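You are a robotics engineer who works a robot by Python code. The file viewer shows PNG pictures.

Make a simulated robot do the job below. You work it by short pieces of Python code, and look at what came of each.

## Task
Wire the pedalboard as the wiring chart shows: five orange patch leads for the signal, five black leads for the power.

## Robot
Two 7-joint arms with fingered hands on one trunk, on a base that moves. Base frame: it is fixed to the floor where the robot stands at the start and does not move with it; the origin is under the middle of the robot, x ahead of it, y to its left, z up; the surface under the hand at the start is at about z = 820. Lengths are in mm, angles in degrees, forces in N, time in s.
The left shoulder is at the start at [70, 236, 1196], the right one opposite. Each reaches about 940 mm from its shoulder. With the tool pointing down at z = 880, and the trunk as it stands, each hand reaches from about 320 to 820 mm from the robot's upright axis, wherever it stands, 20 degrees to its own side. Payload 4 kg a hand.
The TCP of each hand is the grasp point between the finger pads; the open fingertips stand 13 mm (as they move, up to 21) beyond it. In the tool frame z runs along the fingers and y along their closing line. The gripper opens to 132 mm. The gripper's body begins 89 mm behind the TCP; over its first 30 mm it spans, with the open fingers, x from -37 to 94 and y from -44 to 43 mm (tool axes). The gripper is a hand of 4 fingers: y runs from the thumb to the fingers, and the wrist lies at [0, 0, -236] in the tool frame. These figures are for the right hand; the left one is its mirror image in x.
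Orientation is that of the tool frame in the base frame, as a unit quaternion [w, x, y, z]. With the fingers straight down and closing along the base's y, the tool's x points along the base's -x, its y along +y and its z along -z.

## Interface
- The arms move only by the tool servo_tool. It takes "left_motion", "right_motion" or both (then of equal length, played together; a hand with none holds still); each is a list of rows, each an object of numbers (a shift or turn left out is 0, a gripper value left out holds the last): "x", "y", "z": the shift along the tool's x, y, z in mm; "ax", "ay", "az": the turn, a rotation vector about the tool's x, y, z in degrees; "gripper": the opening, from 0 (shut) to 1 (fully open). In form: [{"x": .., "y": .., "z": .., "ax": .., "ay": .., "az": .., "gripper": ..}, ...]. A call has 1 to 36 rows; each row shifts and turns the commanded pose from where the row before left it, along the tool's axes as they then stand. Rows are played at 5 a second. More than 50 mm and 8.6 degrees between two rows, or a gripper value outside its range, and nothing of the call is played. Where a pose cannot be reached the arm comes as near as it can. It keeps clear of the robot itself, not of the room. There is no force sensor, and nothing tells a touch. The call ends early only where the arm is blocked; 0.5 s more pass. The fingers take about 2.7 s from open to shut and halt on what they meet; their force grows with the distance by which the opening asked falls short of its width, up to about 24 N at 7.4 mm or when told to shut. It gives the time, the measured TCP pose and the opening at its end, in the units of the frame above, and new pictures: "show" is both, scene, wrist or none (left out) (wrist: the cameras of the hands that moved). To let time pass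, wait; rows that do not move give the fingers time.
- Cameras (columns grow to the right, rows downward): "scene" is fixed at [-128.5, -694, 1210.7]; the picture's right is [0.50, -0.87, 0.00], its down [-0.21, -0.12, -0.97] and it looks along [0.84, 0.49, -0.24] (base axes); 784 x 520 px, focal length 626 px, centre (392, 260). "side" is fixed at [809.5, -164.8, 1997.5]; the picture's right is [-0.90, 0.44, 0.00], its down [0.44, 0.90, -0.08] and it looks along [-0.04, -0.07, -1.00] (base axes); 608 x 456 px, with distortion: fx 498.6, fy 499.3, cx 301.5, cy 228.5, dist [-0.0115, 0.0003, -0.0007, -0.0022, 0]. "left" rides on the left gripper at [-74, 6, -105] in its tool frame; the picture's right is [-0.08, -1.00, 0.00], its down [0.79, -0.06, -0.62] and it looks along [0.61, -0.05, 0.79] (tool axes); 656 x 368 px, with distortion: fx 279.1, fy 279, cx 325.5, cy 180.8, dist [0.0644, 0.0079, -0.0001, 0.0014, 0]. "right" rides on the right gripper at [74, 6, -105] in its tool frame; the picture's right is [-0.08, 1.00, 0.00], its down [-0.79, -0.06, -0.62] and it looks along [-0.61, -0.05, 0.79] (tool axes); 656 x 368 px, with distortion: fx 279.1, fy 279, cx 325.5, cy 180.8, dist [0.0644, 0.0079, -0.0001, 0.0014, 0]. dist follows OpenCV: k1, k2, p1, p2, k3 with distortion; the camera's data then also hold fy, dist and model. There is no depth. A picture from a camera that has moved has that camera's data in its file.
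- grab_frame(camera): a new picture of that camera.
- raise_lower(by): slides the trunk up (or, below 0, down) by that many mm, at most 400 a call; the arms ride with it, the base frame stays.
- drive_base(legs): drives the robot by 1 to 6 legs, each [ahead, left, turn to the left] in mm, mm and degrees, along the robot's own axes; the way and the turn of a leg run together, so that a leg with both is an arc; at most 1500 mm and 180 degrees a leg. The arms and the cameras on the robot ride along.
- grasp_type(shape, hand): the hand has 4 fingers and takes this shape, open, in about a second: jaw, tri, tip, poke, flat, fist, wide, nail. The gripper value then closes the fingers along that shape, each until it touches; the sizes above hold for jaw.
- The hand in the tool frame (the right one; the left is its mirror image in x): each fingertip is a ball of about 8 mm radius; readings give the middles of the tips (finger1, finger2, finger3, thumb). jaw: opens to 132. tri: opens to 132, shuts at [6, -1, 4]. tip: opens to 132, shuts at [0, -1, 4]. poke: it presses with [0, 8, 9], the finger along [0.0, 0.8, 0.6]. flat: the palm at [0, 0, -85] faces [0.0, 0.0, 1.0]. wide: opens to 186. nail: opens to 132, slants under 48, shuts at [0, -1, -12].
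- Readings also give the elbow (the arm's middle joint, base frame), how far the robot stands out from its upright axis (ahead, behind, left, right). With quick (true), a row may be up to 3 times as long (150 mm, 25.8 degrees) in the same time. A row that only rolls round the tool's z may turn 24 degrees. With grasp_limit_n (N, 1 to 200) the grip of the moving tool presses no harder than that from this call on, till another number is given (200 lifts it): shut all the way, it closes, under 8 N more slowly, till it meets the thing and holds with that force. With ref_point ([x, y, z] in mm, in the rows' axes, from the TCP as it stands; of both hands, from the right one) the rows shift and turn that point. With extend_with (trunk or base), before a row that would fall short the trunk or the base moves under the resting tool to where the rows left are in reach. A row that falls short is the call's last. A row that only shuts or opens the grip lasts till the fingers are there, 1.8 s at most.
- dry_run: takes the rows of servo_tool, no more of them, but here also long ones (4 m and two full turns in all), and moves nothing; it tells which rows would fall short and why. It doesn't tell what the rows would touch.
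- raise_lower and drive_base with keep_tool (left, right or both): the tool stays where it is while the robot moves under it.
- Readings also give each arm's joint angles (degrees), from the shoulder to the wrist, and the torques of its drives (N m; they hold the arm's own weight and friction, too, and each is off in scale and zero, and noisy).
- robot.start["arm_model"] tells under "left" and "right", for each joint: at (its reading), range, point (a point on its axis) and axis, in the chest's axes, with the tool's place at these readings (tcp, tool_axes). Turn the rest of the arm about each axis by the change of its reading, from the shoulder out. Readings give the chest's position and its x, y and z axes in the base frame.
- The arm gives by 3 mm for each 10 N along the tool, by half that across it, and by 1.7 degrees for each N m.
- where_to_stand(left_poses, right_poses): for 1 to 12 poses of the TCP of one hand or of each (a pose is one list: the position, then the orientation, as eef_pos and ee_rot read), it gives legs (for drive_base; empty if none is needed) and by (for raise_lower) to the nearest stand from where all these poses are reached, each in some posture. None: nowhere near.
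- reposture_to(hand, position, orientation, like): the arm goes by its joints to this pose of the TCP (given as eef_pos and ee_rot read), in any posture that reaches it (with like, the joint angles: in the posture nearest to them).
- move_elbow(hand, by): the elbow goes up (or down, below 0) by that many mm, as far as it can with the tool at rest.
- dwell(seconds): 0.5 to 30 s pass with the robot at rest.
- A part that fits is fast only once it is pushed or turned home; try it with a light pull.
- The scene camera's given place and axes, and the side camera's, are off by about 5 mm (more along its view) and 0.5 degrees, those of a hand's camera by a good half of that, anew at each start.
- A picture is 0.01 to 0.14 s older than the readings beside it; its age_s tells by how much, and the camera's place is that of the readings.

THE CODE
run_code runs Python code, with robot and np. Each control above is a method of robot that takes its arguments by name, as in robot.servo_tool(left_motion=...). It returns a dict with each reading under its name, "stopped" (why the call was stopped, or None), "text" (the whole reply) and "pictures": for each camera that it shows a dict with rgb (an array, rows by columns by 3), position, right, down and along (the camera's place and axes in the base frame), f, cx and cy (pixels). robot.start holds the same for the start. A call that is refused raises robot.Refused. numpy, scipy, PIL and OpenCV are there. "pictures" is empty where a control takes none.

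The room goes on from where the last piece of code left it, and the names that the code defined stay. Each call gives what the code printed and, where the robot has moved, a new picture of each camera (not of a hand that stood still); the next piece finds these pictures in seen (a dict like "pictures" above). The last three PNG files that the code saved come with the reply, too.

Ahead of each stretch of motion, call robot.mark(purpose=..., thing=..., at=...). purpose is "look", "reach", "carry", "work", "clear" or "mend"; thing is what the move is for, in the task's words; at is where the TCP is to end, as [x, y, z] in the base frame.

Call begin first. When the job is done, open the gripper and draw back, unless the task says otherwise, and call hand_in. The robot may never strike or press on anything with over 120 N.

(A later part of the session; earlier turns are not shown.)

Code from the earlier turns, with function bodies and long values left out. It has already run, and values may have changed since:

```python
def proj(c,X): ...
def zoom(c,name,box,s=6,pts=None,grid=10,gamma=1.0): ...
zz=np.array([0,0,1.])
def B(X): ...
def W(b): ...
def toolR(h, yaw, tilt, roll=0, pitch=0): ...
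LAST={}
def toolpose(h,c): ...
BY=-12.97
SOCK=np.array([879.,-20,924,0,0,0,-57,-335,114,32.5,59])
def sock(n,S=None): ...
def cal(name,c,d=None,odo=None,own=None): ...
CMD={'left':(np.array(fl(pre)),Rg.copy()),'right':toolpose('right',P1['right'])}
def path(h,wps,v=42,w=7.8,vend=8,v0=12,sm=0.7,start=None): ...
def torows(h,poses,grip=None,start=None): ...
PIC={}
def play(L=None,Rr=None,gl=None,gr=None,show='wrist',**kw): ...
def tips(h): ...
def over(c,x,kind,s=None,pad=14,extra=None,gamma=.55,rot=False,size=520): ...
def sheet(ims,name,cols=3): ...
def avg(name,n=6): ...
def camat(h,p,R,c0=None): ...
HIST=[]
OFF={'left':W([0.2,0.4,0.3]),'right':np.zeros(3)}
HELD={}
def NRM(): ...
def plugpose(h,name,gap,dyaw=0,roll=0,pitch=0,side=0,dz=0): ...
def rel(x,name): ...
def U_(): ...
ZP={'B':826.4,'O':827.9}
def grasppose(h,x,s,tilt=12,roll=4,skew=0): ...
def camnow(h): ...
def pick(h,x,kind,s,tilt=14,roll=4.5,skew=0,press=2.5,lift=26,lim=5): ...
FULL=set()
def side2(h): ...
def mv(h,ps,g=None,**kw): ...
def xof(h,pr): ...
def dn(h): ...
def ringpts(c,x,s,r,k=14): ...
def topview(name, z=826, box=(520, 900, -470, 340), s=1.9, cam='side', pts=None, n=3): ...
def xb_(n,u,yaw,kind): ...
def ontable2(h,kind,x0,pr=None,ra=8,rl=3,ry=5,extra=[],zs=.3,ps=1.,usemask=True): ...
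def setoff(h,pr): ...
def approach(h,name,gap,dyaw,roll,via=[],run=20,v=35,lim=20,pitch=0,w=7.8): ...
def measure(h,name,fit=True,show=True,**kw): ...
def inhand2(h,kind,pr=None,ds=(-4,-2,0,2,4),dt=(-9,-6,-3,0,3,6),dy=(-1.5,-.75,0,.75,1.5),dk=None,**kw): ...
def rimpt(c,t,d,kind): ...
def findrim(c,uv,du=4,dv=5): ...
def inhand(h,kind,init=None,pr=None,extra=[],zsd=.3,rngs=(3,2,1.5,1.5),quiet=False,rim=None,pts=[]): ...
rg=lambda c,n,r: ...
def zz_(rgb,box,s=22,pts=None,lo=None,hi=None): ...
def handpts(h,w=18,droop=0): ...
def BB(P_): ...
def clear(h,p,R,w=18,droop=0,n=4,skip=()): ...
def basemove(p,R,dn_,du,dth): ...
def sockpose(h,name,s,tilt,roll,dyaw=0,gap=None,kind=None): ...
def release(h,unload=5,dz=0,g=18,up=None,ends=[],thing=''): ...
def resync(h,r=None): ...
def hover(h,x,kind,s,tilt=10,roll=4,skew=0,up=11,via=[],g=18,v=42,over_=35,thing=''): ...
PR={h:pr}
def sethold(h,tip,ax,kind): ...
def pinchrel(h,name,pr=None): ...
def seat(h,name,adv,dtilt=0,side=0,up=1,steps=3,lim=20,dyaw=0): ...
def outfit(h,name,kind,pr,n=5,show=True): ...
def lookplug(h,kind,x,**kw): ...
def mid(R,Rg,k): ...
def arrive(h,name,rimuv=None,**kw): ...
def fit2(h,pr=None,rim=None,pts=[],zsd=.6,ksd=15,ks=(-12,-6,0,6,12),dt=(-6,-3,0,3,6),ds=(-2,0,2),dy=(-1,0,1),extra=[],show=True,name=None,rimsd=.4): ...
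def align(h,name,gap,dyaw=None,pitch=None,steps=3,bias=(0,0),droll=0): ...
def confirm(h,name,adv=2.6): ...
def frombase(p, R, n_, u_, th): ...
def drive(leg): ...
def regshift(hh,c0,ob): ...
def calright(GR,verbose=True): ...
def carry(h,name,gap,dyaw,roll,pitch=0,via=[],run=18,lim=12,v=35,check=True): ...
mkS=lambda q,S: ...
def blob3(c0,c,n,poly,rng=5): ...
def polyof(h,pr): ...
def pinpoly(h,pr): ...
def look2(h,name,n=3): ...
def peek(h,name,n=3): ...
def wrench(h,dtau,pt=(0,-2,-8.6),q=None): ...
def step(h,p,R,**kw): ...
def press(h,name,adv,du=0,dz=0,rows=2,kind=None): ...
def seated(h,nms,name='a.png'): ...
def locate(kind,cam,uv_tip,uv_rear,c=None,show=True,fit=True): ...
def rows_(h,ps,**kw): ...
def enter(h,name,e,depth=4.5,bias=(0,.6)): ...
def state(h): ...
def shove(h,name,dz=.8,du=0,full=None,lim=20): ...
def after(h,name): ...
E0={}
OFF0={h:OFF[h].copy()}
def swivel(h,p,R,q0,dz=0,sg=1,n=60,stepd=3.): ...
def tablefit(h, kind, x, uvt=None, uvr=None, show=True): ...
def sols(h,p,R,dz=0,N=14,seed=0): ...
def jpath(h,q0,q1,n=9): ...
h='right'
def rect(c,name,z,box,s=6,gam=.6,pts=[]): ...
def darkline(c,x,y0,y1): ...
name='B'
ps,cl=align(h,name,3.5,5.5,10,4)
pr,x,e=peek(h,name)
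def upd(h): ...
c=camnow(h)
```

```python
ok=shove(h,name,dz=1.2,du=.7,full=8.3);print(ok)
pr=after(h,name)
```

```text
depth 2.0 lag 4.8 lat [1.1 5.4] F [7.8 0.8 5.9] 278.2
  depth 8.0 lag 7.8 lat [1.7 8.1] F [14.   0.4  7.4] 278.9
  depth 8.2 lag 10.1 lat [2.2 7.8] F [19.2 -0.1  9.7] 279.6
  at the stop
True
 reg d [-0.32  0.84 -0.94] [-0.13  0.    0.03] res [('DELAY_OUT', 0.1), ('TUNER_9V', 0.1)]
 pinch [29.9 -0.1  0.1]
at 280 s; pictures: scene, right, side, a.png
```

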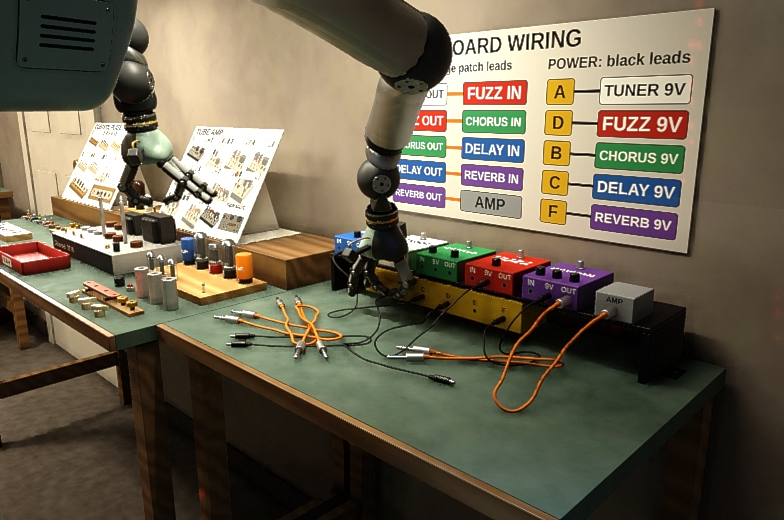

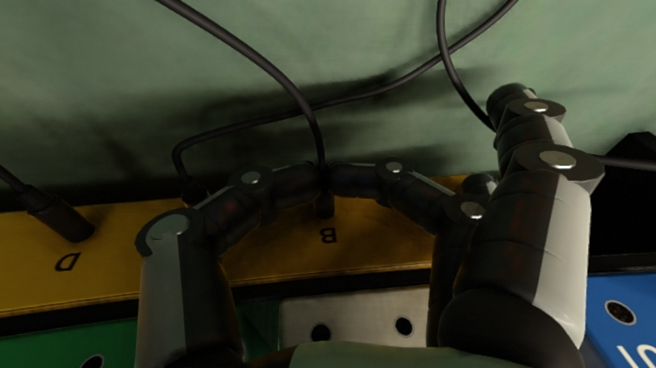

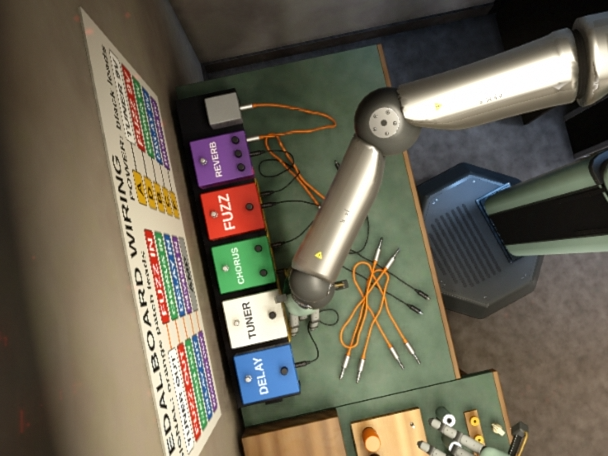

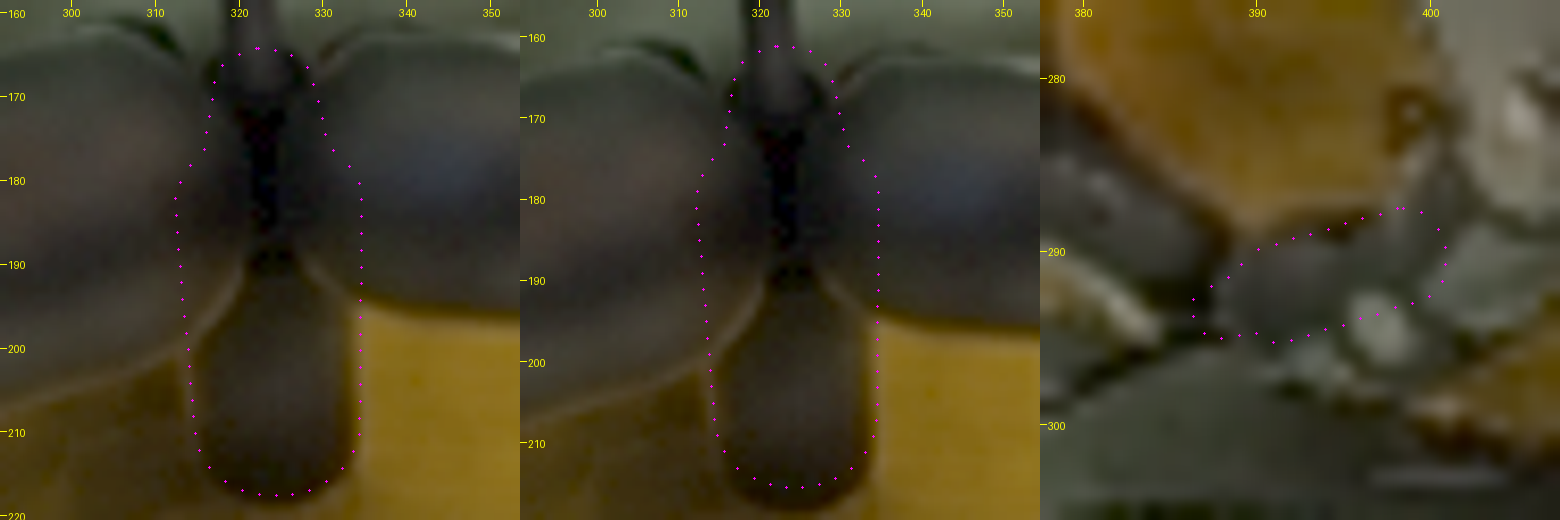

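```python
FULL.add('B');cs=cal('scene',avg('scene',4))
x=locate('B','scene',(454.5,383),(431,376.5),cs)
tp,Rg=grasppose(h,x,35.3,8,4.5);print(sols(h,tp,Rg))
print([clear(h,CMD[h][0]-9*NRM()-2*zz+OFF[h],CMD[h][1],w,0,n=2) for w in(0,14,18)])
```

```text
[ 691.8 -209.8  826.2] -81.0
[([45, 56, -78, 96, -66, -35, 128], 18), ([-5, 5, 17, 100, -37, -91, 27], 24), ([-5, 9, -2, 100, 40, -91, -31], 24)]
[[(('B', 'thumb'), 0.3), (('B', 'finger'), 2.3)], [(('B', 'thumb'), 4.7), (('B', 'finger'), 7.4)], [(('C', 'thumb'), 6.0), (('B', 'thumb'), 6.3)]]
at 280 s; pictures: b.png
```

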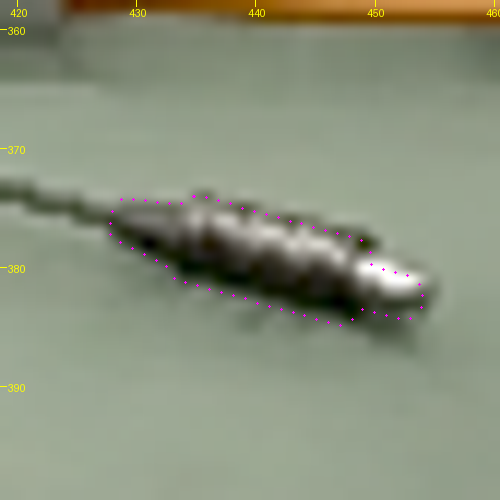

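```python
def unhand(h,unload=8,dz=0,g=18,thing='',at=None):
    p,R=CMD[h];p1=p-unload*NRM()+dz*zz;d=dn(h);K,G=side2(h)
    robot.mark(purpose='clear',thing=thing,at=(p1-32*d-28*NRM()).tolist())
    play(**{K:[(p1,R),(p1,R)],G:[None,g]},show='none')
    return [(p1-16*d-5*NRM(),R),(p1-32*d-28*NRM(),R)]
def hover2(h,x,kind,s,tilt=10,roll=4,skew=0,up=11,via=[],g=18,v=42,over_=35,thing='',v0=6):
    tp,Rg=grasppose(h,x,s,tilt,roll,skew);tp=tp-[0,0,ZP[kind]-826.4]
    print('clear',clear(h,tp+OFF[h],Rg,n=3))
    R=CMD[h][1];via=[a if len(a)==2 else (W(np.array(a[:3],float)),mid(R,Rg,a[3])) for a in via]
    ps=path(h,via+[(tp+(up+over_)*zz,Rg),(tp+up*zz,Rg)],v=v,vend=6,v0=v0)
    if len(ps)<=36:
        r=robot.dry_run(**{h+'_motion':torows(h,ps)})
        if 'every row is in reach' not in r['text']: print(r['text']);return None
    robot.mark(purpose='reach',thing=thing,at=tp.tolist())
    return mv(h,ps,g)
via=unhand(h,9,-2,17,'black power lead in B');OFF[h]=W([-1,-1,1.])
r=hover2(h,x,'B',35.3,8,4.5,via=via+[(745,20,955,.25),(690,-140,945,.9)],over_=30,thing='black power lead for CHORUS 9V')
if r: x1=tablefit(h,'B',x)
```

```text
clear [(('table', 'idleR'), 6.5), (('table', 'idleF'), 12.8), (('F', 'idleF'), 56.5)]
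right rows 17 B [ 689.5 -174.   829. ] err [0.31 0.72 0.17] [-0.04 -0.16  0.02] w 18.2 tips [-0.7, 17.7, -10.6] [0.3, -18.5, -13.1] q [  69.   56. -112.  102.  -56.  -28.  140.] t 285.4
fit tip [ 692.6 -201.7  826.2] yaw -86.3 pitch -0.0 [] sd [0.3 1.2 0.5 1.2 1. ] [(36, 0.21)]
[ 692.6 -201.7  826.2] -86.3 shift [0.8 8.1 0. ]
at 285 s; pictures: scene, right, side, b.png
```

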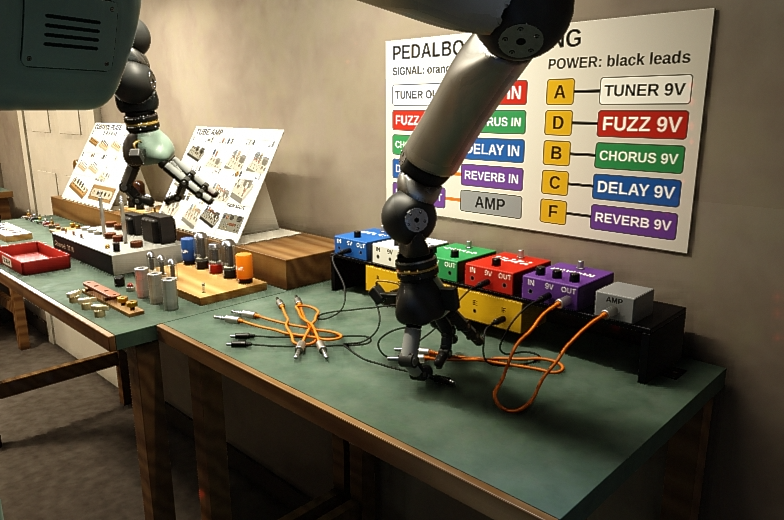

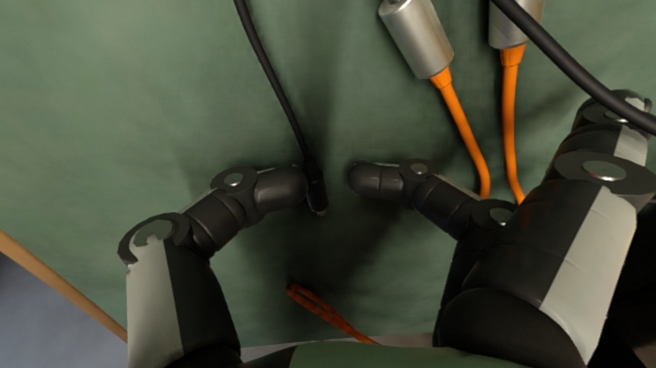

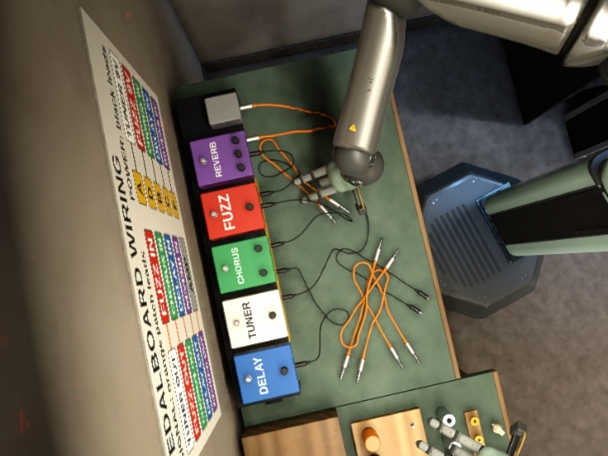

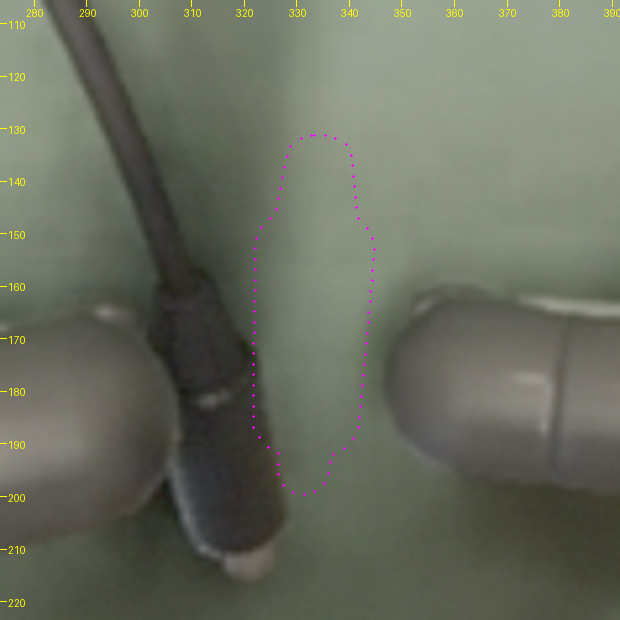

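```python
x1=tablefit(h,'B',x,uvt=(321,212),uvr=(308,162))
cs=cal('scene',avg('scene',4));sheet([zoom(cs,None,[385,290,575,420],7,gamma=.7)],'a.png')
```

```text
fit tip [ 687.9 -215.2  826.4] yaw -78.3 pitch -0.2 [] sd [0.2 0.6 0.4 0.6 0.9] [(77, 0.25)]
[ 687.9 -215.2  826.4] -78.3 shift [-0.1 -1.4 -0. ]
at 285 s; pictures: b.png, a.png
```

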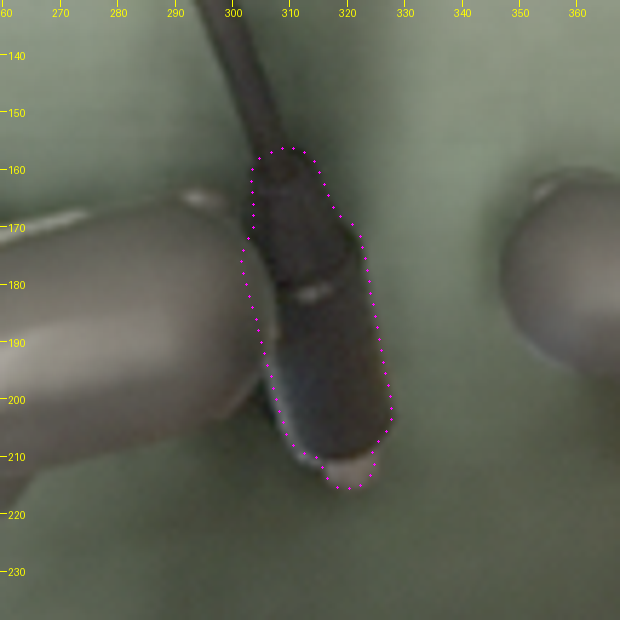

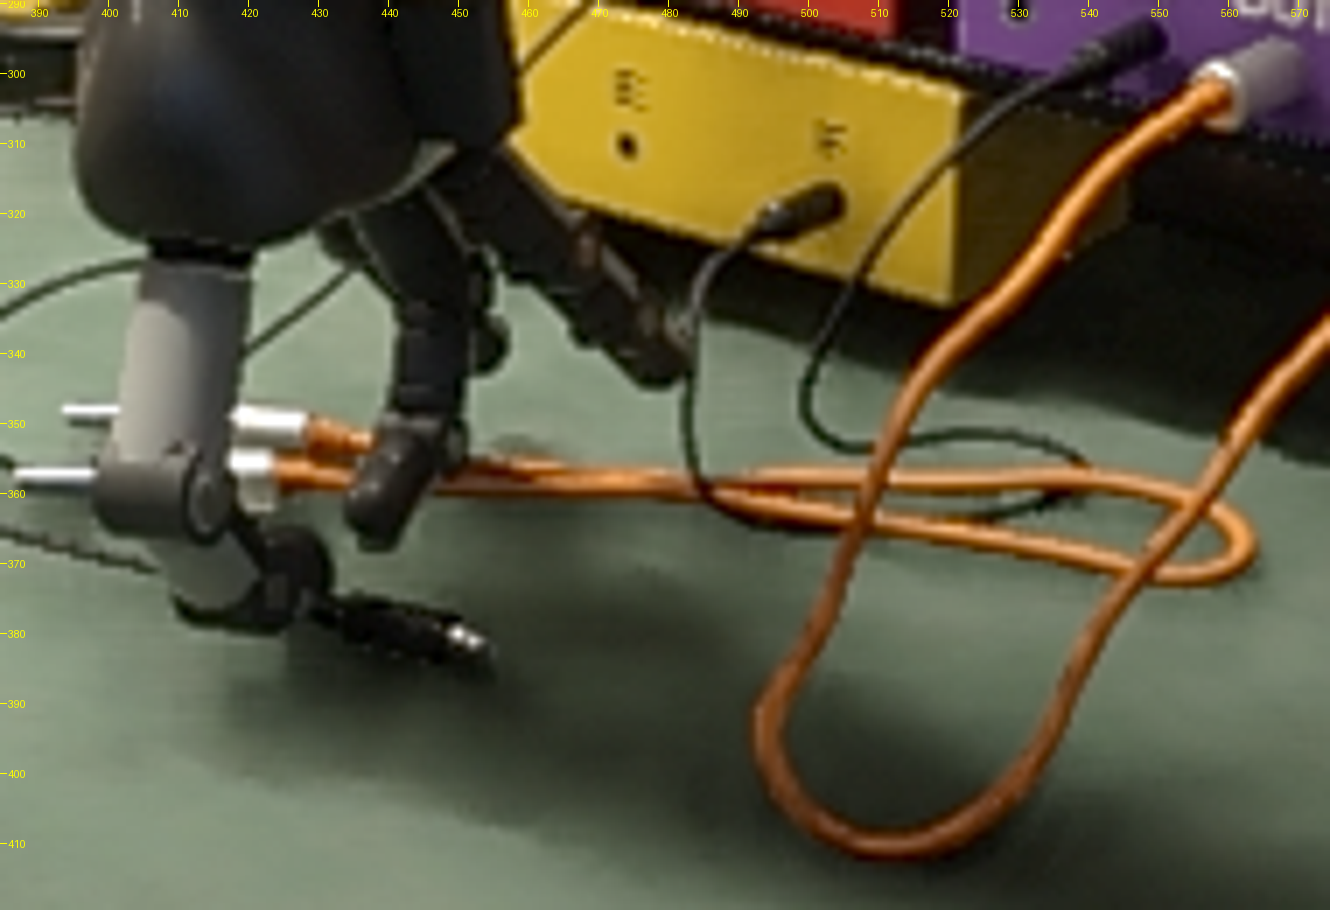

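```python
def grab(h,x1,kind,s,tilt,roll,thing,to,skew=0,press=2.3,lift=(5,13,22,30),drift=(0,0),setz=True):
    if setz: OFF[h][2]=(LAST[h+'_eef_pos'][2]+toolpose(h,HIST[-1][1])[0][2])/2-CMD[h][0][2];print('OFF',B(OFF[h]).round(1))
    robot.mark(purpose='reach',thing=thing,at=grasppose(h,x1,s,tilt,roll)[0].tolist())
    tp,Rg,A1,A2=pick(h,x1,kind,s,tilt,roll,skew,press=press,lim=12)
    robot.mark(purpose='carry',thing=to,at=(tp+lift[-1]*zz).tolist())
    r=mv(h,[(tp+k*zz+W([drift[0]*k,drift[1]*k,0]),Rg) for k in lift])
    box=[285,135,365,245] if kind=='B' else [280,130,375,270]
    sheet([zoom(a,None,box,5,gamma=.45) for a in(A1,A2,PIC[h])],'a.png');return r
r=grab(h,x1,'B',35.3,7,4.5,'black power lead for CHORUS 9V','black power lead to CHORUS 9V',drift=(-.3,.2))
```

```text
OFF [-1. -1. -1.]
right rows 5 B [ 683.3 -179.9  818.7] err [-0.25  0.25  0.99] [ 0.38 -0.12 -0.14] w 18.4 tips [-0.7, 17.7, -10.6] [0.3, -18.5, -13.1] q [  70.   57. -115.  103.  -52.  -28.  135.] t 286.8
[18.12, 1.93, 5.32, 1.41, 0.14, -0.01, 0.14]
right rows 1 B [ 683.7 -179.6  818.5] err [0.21 0.54 0.71] [ 0.39 -0.21 -0.17] w 5.7 tips [-0.3, 9.4, -12.2] [-0.3, -12.8, -13.0] q [  70.   57. -115.  103.  -52.  -28.  135.] t 288.3
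right rows 4 B [ 674.6 -174.4  848.9] err [ 0.06 -0.22  1.12] [ 0.12  0.05 -0.1 ] w 3.0 tips [-0.2, 7.4, -10.7] [-0.3, -12.8, -13.0] q [  72.   59. -113.  109.  -58.  -28.  140.] t 290.1
at 290 s; pictures: scene, right, side, a.png
```

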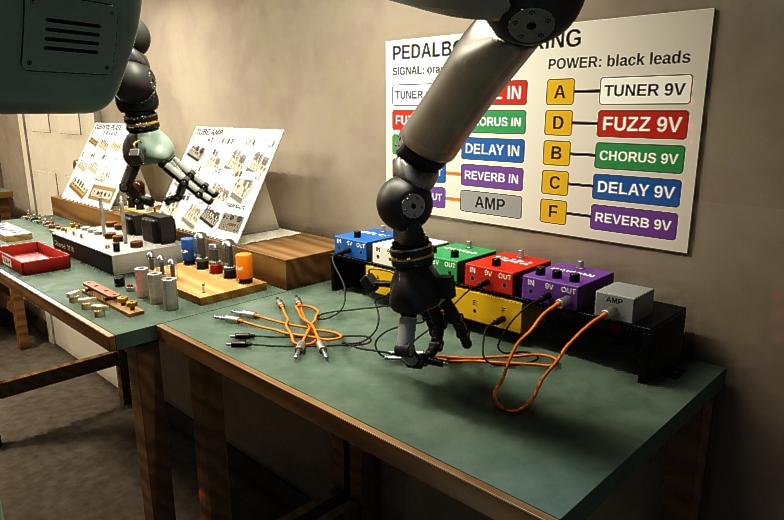

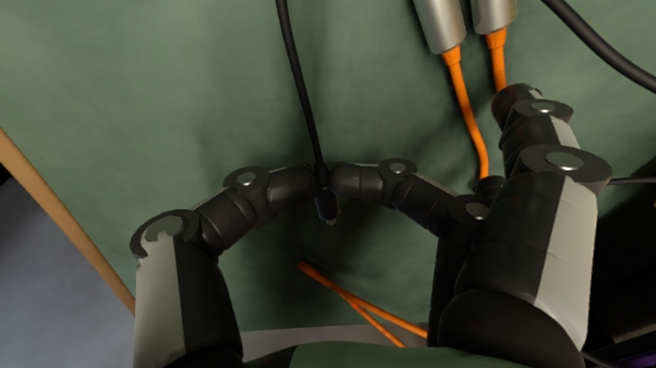

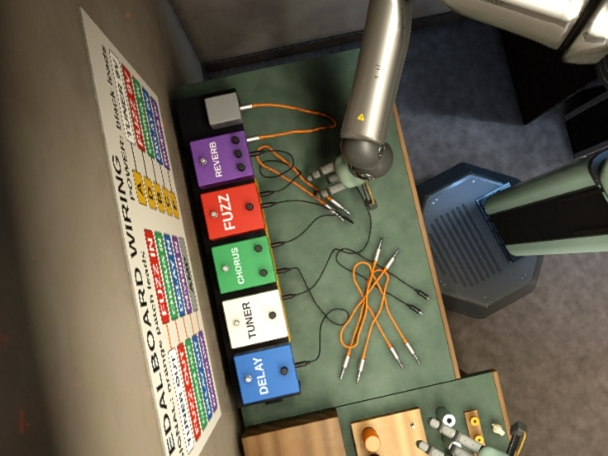

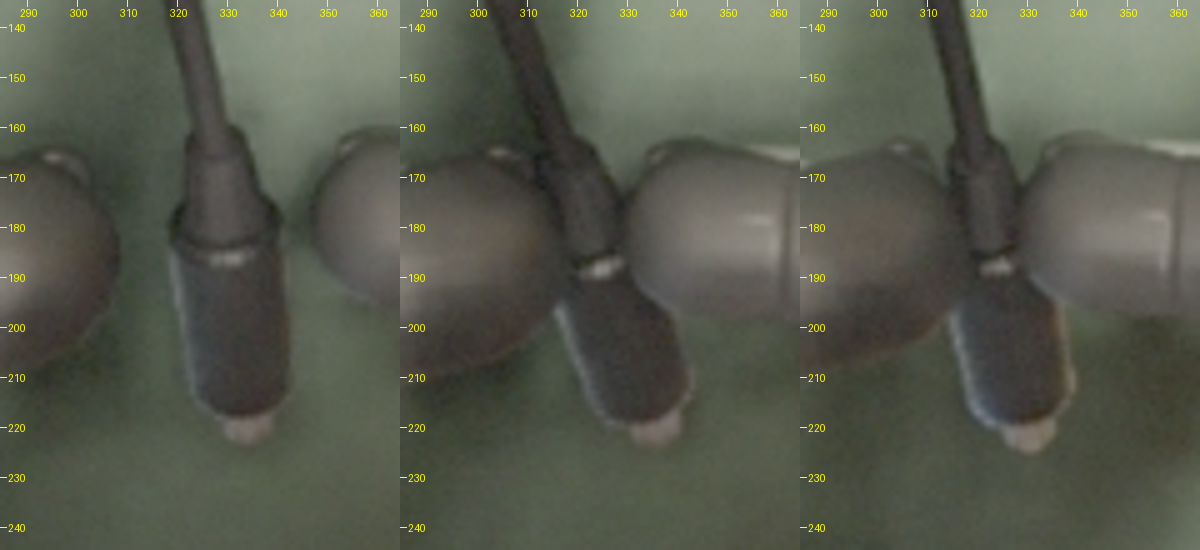

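```python
name='CHORUS_9V';sethold(h,[-36,-0.6,-4.6],[-2.2,-7.1],'B');OFF[h]=W([-1,0,1.5])
robot.mark(purpose='carry',thing='black power lead to CHORUS 9V',at=plugpose(h,name,14,4,24,0)[0].tolist())
r=carry(h,name,14,4,24,0,via=[(655,-168,925,.15),(700,-70,960,.72)])
if r: pr,x=arrive(h,name)
```

```text
clearance at home [(('pedals', 'idleF'), 2.2), (('knobs', 'idleF'), 5.6), (('pedals', 'thumb'), 15.5), (('knobs', 'palm'), 16.7)]
right rows 16 B [835.9 -12.9 915.2] err [ 0.02 -0.98  0.51] [ 0.37 -0.12 -0.25] w 2.4 tips [0.0, 7.7, -9.8] [1.0, -13.3, -12.3] q [  80.   47. -110.   82.  -42.   10.   52.] t 293.6
 reg d [0.22 1.61 1.02] [ 0.2  -0.07 -0.18] res [('CHORUS_IN', 0.2), ('CHORUS_9V', 0.0), ('CHORUS_OUT', 0.2), ('A', 0.2)]
 rim [325.2 187.5] [328.  189.8] 3
 gap,side,up [13.82  1.48  1.05] yaw 3.8 pitch 0.1
at 294 s; pictures: scene, right, side, a.png
```

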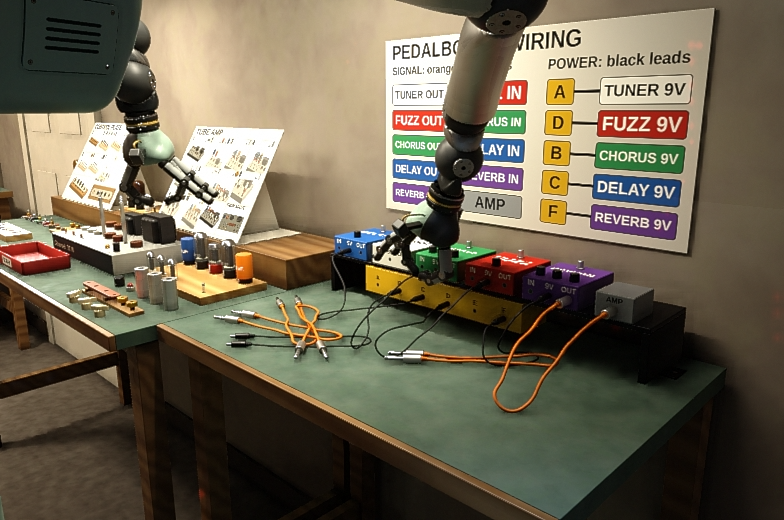

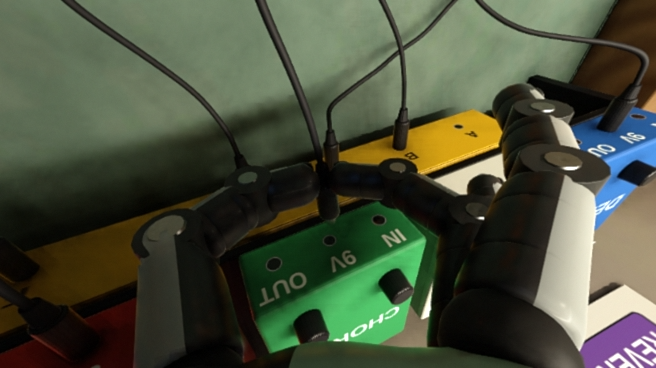

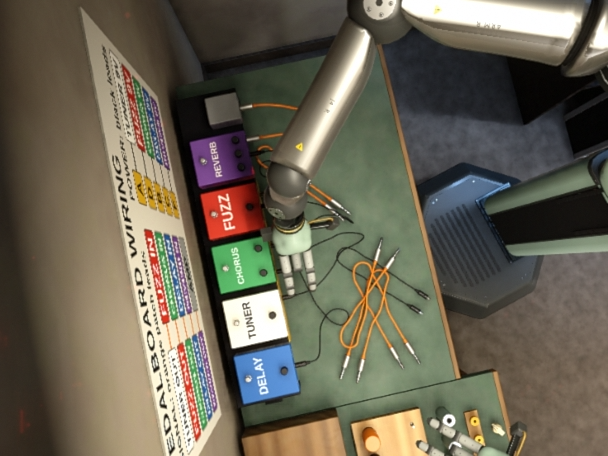

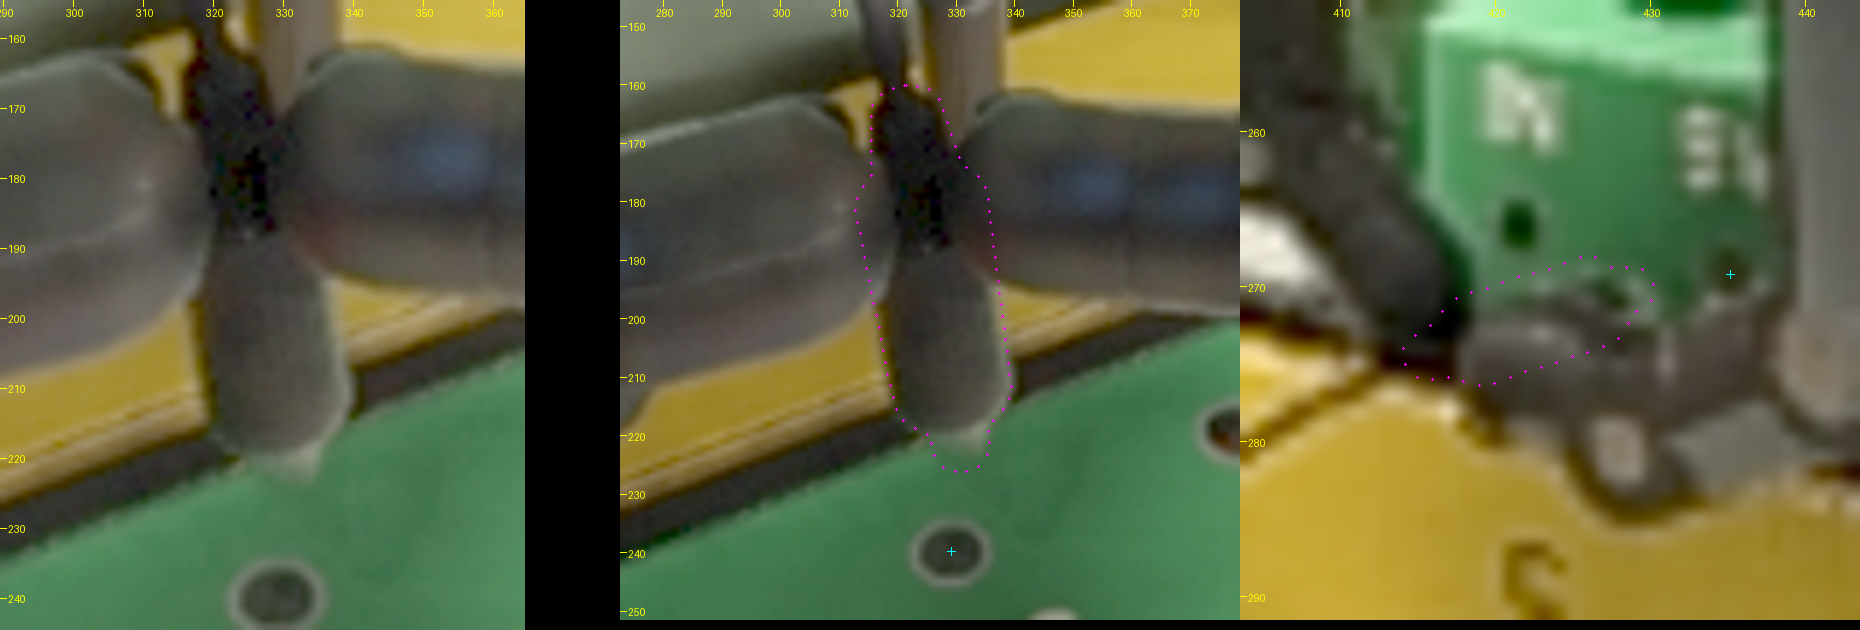

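```python
x=fit2(h,rim=(325,188.7),ks=(0,),dt=(-1,0,1,2),ds=(0,1),dy=(0,),zsd=.4,name=name,ksd=4,show=False)
ps,cl=align(h,name,3.5,4,0.5,4)
if cl>0.5 and abs(HELD[h][0][1]+.6)<1.2:
    robot.mark(purpose='carry',thing='black power lead to CHORUS 9V',at=ps[-1][0].tolist())
    r=mv(h,ps);pr,x,e=peek(h,name)
```

```text
fit tip [871.6 -13.6 922.7] yaw 2.8 pitch -0.1 [] sd [0.5 0.3 0.6 0.8 0.9] [(51, 0.28)]
 in hand: tip [-36.7  -0.9  -4.5] s 36.9 axis [-2.4 -7.1] tilt 4.0 skew 2.2 priors [0.1 0.1 0.5 0. ]
 gap,side,up [13.06  1.2   0.86] yaw 3.5 pitch -0.1
 clearance at home [(('pedals', 'idleF'), -1.5), (('knobs', 'idleF'), 6.5), (('pedals', 'thumb'), 15.8), (('knobs', 'palm'), 17.0)]
at 294 s; pictures: none, as the robot has not moved
```

```python
print(tips(h))
for a in[(4,0,4),(5,0,3),(5,-2,3),(5.5,0,0)]: ps,cl=align(h,name,3.5,a[0],a[1],4,droll=a[2])
ps,cl=align(h,name,3.5,5,0,4,droll=3)
if cl>0.5:
    robot.mark(purpose='carry',thing='black power lead to CHORUS 9V',at=ps[-1][0].tolist())
    r=mv(h,ps);pr,x,e=peek(h,name)
```

```text
[[ 22.7  80.6   2.7]
 [  0.    7.7  -9.8]
 [-23.5  80.3   2.8]
 [  1.  -13.3 -12.3]]
 clearance at home [(('pedals', 'idleF'), -0.8), (('knobs', 'idleF'), 6.2), (('knobs', 'palm'), 12.4), (('pedals', 'thumb'), 15.6)]
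 clearance at home [(('pedals', 'idleF'), -0.1), (('knobs', 'idleF'), 7.4), (('knobs', 'palm'), 13.2), (('pedals', 'thumb'), 14.5)]
 clearance at home [(('pedals', 'idleF'), -0.8), (('knobs', 'idleF'), 6.1), (('knobs', 'palm'), 13.0), (('pedals', 'thumb'), 13.7)]
 clearance at home [(('pedals', 'idleF'), 0.3), (('knobs', 'idleF'), 7.8), (('pedals', 'thumb'), 14.0), (('knobs', 'palm'), 16.5)]
 clearance at home [(('pedals', 'idleF'), -0.1), (('knobs', 'idleF'), 7.4), (('knobs', 'palm'), 13.2), (('pedals', 'thumb'), 14.5)]
at 294 s; pictures: none, as the robot has not moved
```

```python
best=None
for a in[(5,0,7),(5,1,7),(5,0,9),(5,2,8),(6,1,7)]:
    ps,cl=align(h,name,3.5,a[0],a[1],4,droll=a[2])
ps,cl=align(h,name,3.5,5,1,4,droll=7)
if cl>0.5:
    robot.mark(purpose='carry',thing='black power lead to CHORUS 9V',at=ps[-1][0].tolist())
    r=mv(h,ps);pr,x,e=peek(h,name)
```

```text
clearance at home [(('pedals', 'idleF'), 2.6), (('knobs', 'idleF'), 7.4), (('knobs', 'palm'), 8.5), (('pedals', 'thumb'), 14.4)]
 clearance at home [(('pedals', 'idleF'), 2.8), (('knobs', 'idleF'), 8.1), (('knobs', 'palm'), 8.7), (('pedals', 'thumb'), 14.6)]
 clearance at home [(('pedals', 'idleF'), 4.4), (('knobs', 'palm'), 6.1), (('knobs', 'idleF'), 7.4), (('pedals', 'thumb'), 14.2)]
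 clearance at home [(('pedals', 'idleF'), 3.9), (('knobs', 'palm'), 7.7), (('knobs', 'idleF'), 8.7), (('pedals', 'thumb'), 14.6)]
 clearance at home [(('pedals', 'idleF'), 3.7), (('knobs', 'palm'), 8.2), (('knobs', 'idleF'), 9.3), (('pedals', 'thumb'), 13.4)]
 clearance at home [(('pedals', 'idleF'), 2.8), (('knobs', 'idleF'), 8.1), (('knobs', 'palm'), 8.7), (('pedals', 'thumb'), 14.6)]
right rows 4 B [845.5 -14.3 914.8] err [ 0.05 -0.73  0.93] [ 0.1  -0.35 -0.11] w 2.4 tips [0.0, 7.7, -9.8] [1.0, -13.3, -12.3] q [  78.   49. -108.   79.  -36.   16.   47.] t 294.9
 reg d [-0.13 -0.3   0.54] [ 0.03 -0.05 -0.09] res [('TUNER_9V', 0.1), ('TUNER_OUT', 0.1), ('CHORUS_OUT', 0.1), ('A', 0.2)]
 target (array([-0.1, -0.1]), 0.08906915963151756, 27, 0.91)
 reg d [-0.08 -0.29  0.58] [ 0.01 -0.05 -0.07] res [('TUNER_9V', 0.1), ('TUNER_OUT', 0.1), ('CHORUS_OUT', 0.2), ('A', 0.1), ('CHORUS_9V', 0.1), ('CHORUS_9V', 0.1), ('CHORUS_9V', 0.1)]
 gap,side,up [ 3.57 -0.21  0.57] yaw 5.1 pitch 1.0 pinch [40.3 -3.5 -0.1] [28.57, 1.87, 7.26, 1.54, 0.75, 0.19, 0.13]
at 295 s; pictures: scene, right, side, a.png
```

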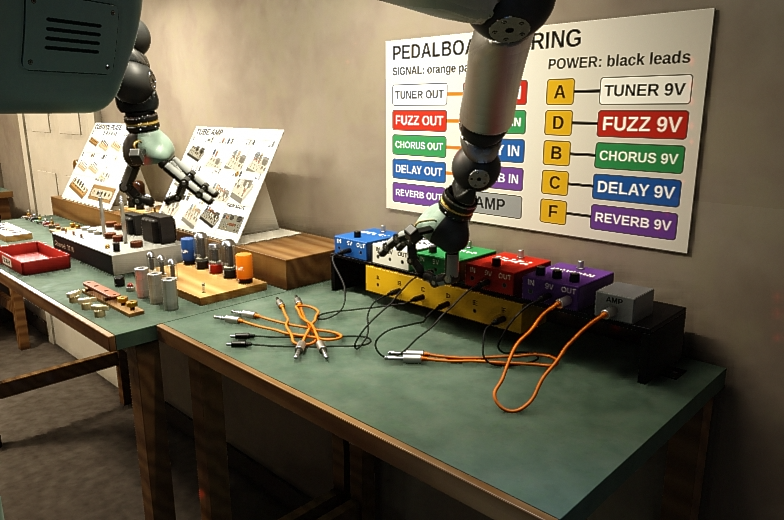

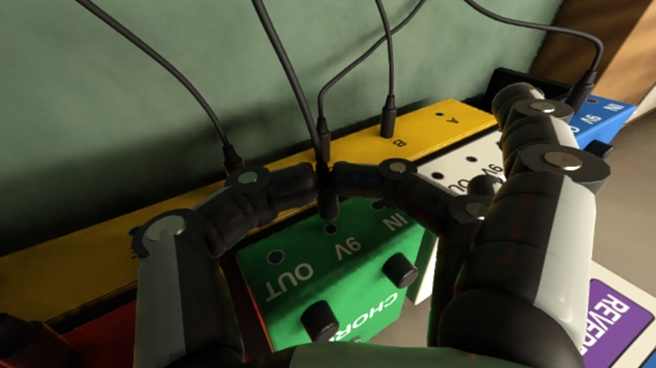

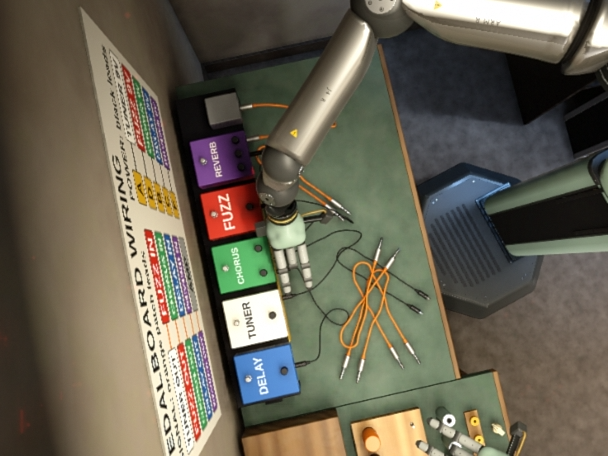

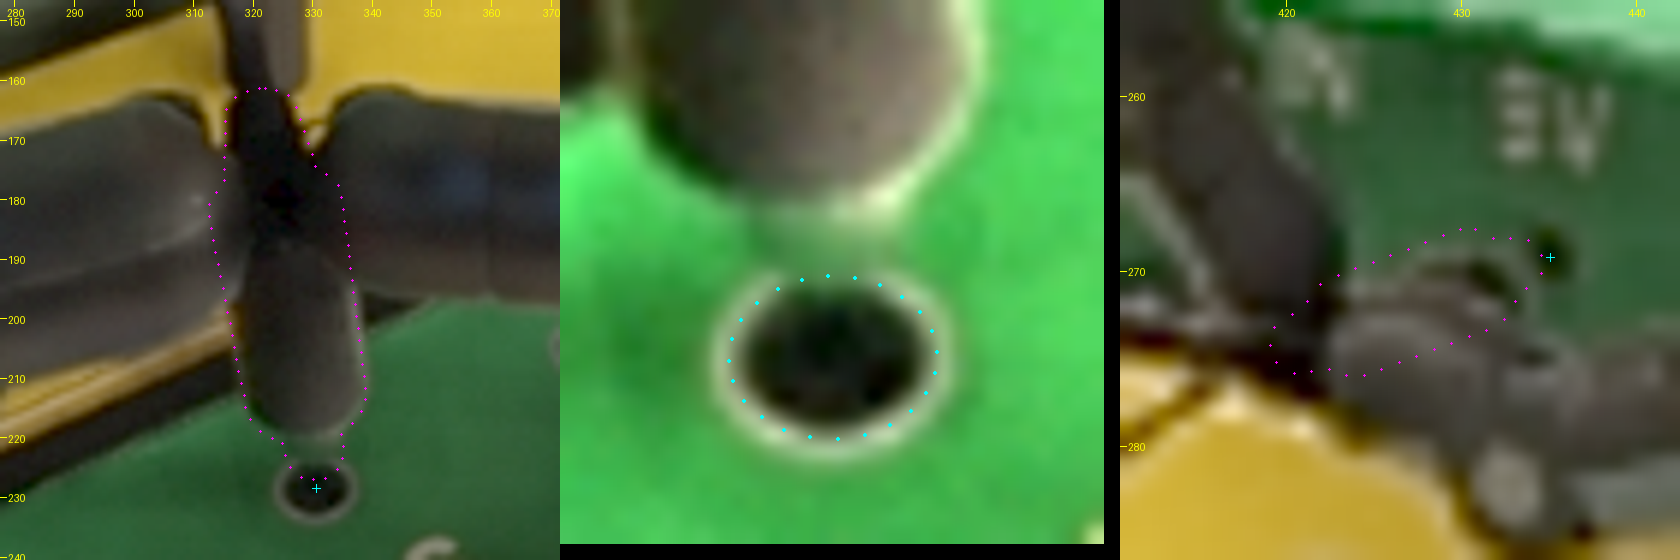

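```python
sethold(h,[-37.3,-0.8,-2.3],[-2.3,-6.7],'B');x=xof(h,PR[h]);e=rel(x,name);c=camat(h,*PR[h]);cc=cal('scene',avg('scene',5))
print(e.round(2),x[3]-BY-SOCK[3],x[4])
sheet([over(c,x,'B',size=700,extra=proj(c,sock(name)),gamma=.45,pad=8),over(cc,x,'B',size=700,pad=6,gamma=.6)],'a.png')
```

```text
[ 2.94  1.06 -1.21] 6.5990064603268195 -1.312637142025679
at 295 s; pictures: a.png
```

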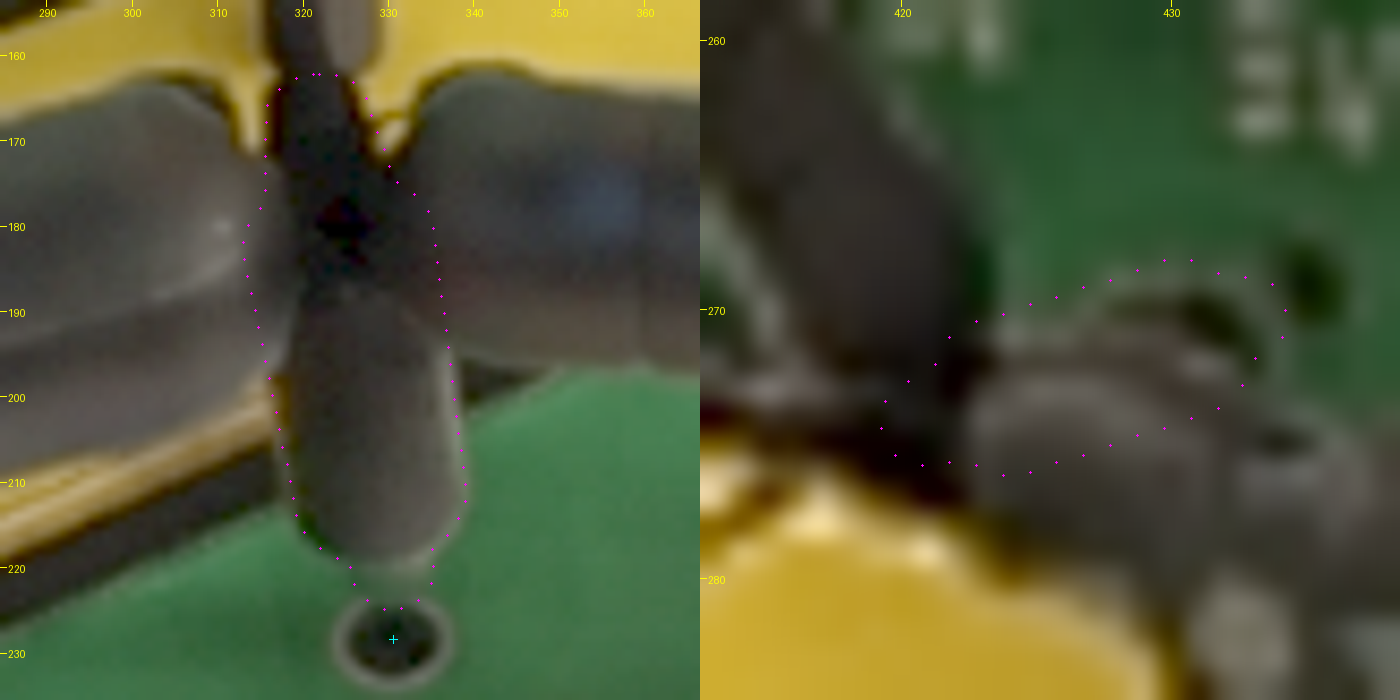

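```python
OFF0[h]=OFF[h].copy();d=enter(h,name,e,depth=4,bias=(-.2,.6))
PIC[h]=avg(h,3);c=camnow(h);zoom(c,None,[290,170,375,260],7,gamma=.5).save('b.png');upd(h);e2=pinchrel(h,name);print(e2)
if d[0]>2.4 and d[1]<1.8:
    ok=shove(h,name,dz=.8-e2[2],du=-1.2-e2[1]);print(ok);pr=after(h,name)
```

```text
depth 2.5 lag 1.5 lat [-1.3  1.6] F [ 3.6 -0.4  0.8] 295.9
[34.80549281 -4.49775102  1.25757128]
  depth 2.5 lag 1.5 lat [-1.3  1.6] F [ 3.6 -0.4  0.8] 295.9
  depth 10.2 lag 2.8 lat [-0.1 -1.6] F [ 6.6 -1.2  2.4] 296.8
  depth 10.5 lag 6.0 lat [ 0.2 -1.7] F [11.7 -1.5  4.1] 297.3
  depth 10.5 lag 8.5 lat [ 1.4 -1.6] F [14.7 -1.2  3.6] 297.9
  at the stop
True
 reg d [-2.05 -0.79  1.37] [-0.06  0.06  0.06] res [('TUNER_9V', 0.1), ('TUNER_OUT', 0.2), ('A', 0.2), ('E', 0.0)]
 pinch [28.9 -2.5 -0.6]
at 298 s; pictures: scene, right, side, b.png, a.png
```

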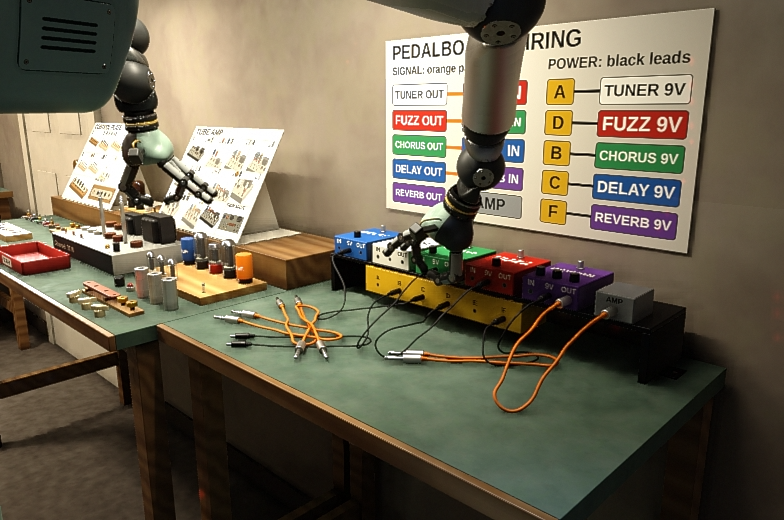

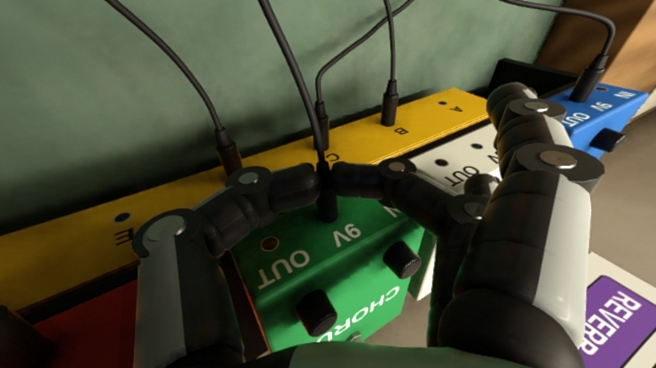

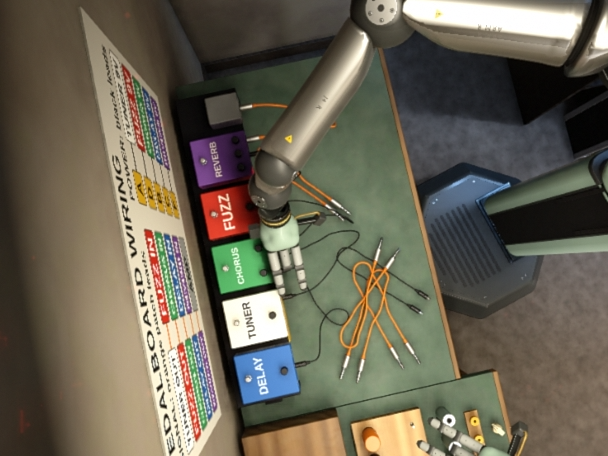

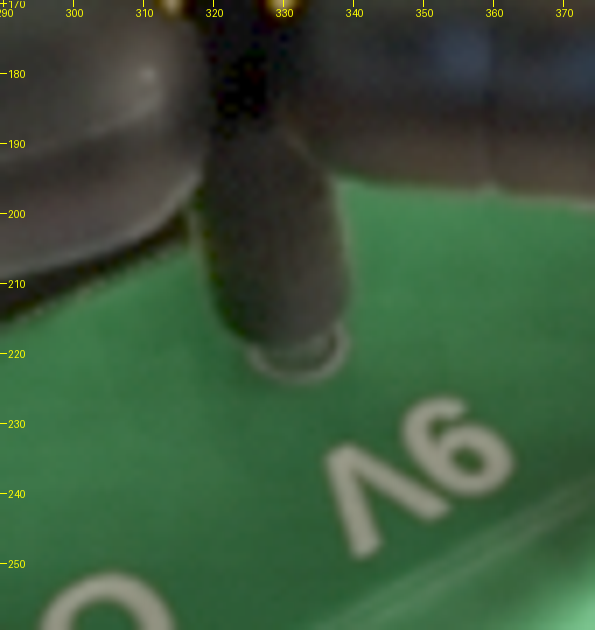

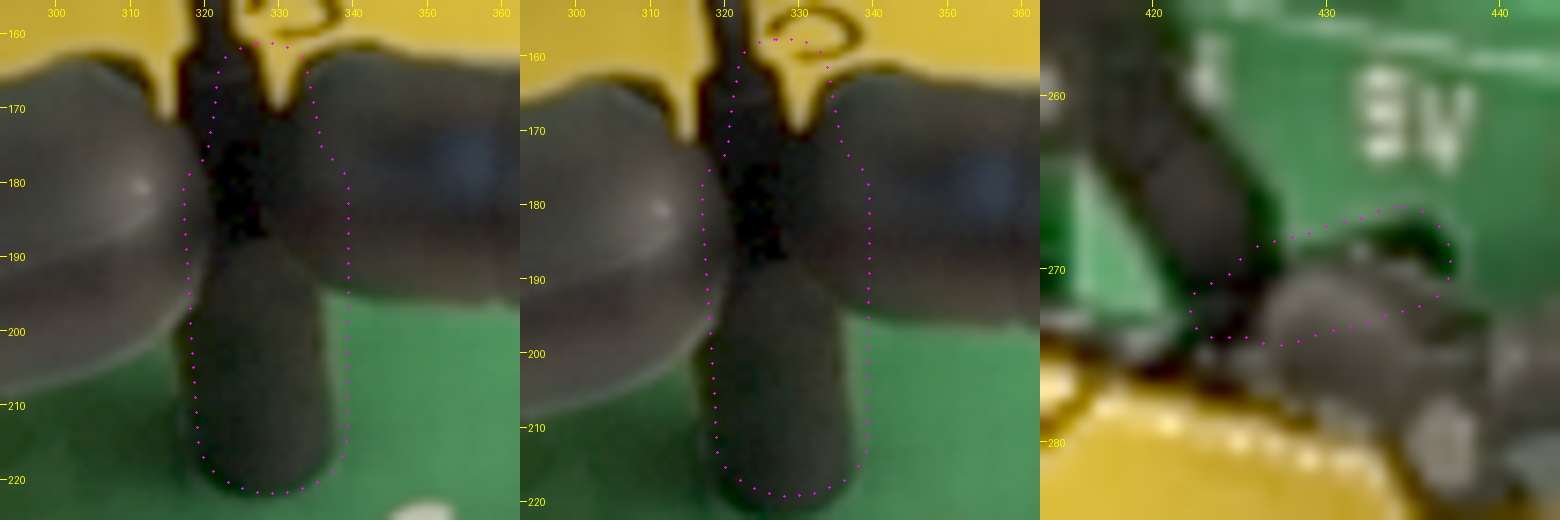

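```python
FULL.add('CHORUS_9V');cs=cal('scene',avg('scene',4))
x=locate('B','scene',(230,335),(255,335.5),cs);xb=locate('B','scene',(226,344),(251,344),cs,show=False)
tp,Rg=grasppose(h,x,35.3,8,4.5);print(sols(h,tp,Rg))
for P,yw,tl in[((520,270,960),120,8),((530,240,1120),100,8),((560,230,1140),90,20),((600,220,1160),70,25)]: print(P,sols(h,W(P),toolR(h,BY+yw,tl,4)))
topview('t.png');None
```

```text
[580.3 189.1 826.2] 130.5
[553.1 159.4 826.2] 129.0
[([65, 12, -104, 78, -65, -11, -51], 19), ([11, -7, -36, 80, 56, -101, 135], 14), ([8, -17, -3, 80, -58, -102, -141], 6)]
(520, 270, 960) [([86, -3, -109, 95, -64, 0, -7], 20)]
(530, 240, 1120) [([112, 5, -105, 113, -60, 15, 26], 24)]
(560, 230, 1140) [([106, 19, -100, 121, -59, 5, 30], 23)]
(600, 220, 1160) [([108, 24, -99, 125, -59, -3, 48], 19)]
at 298 s; pictures: b.png, t.png
```

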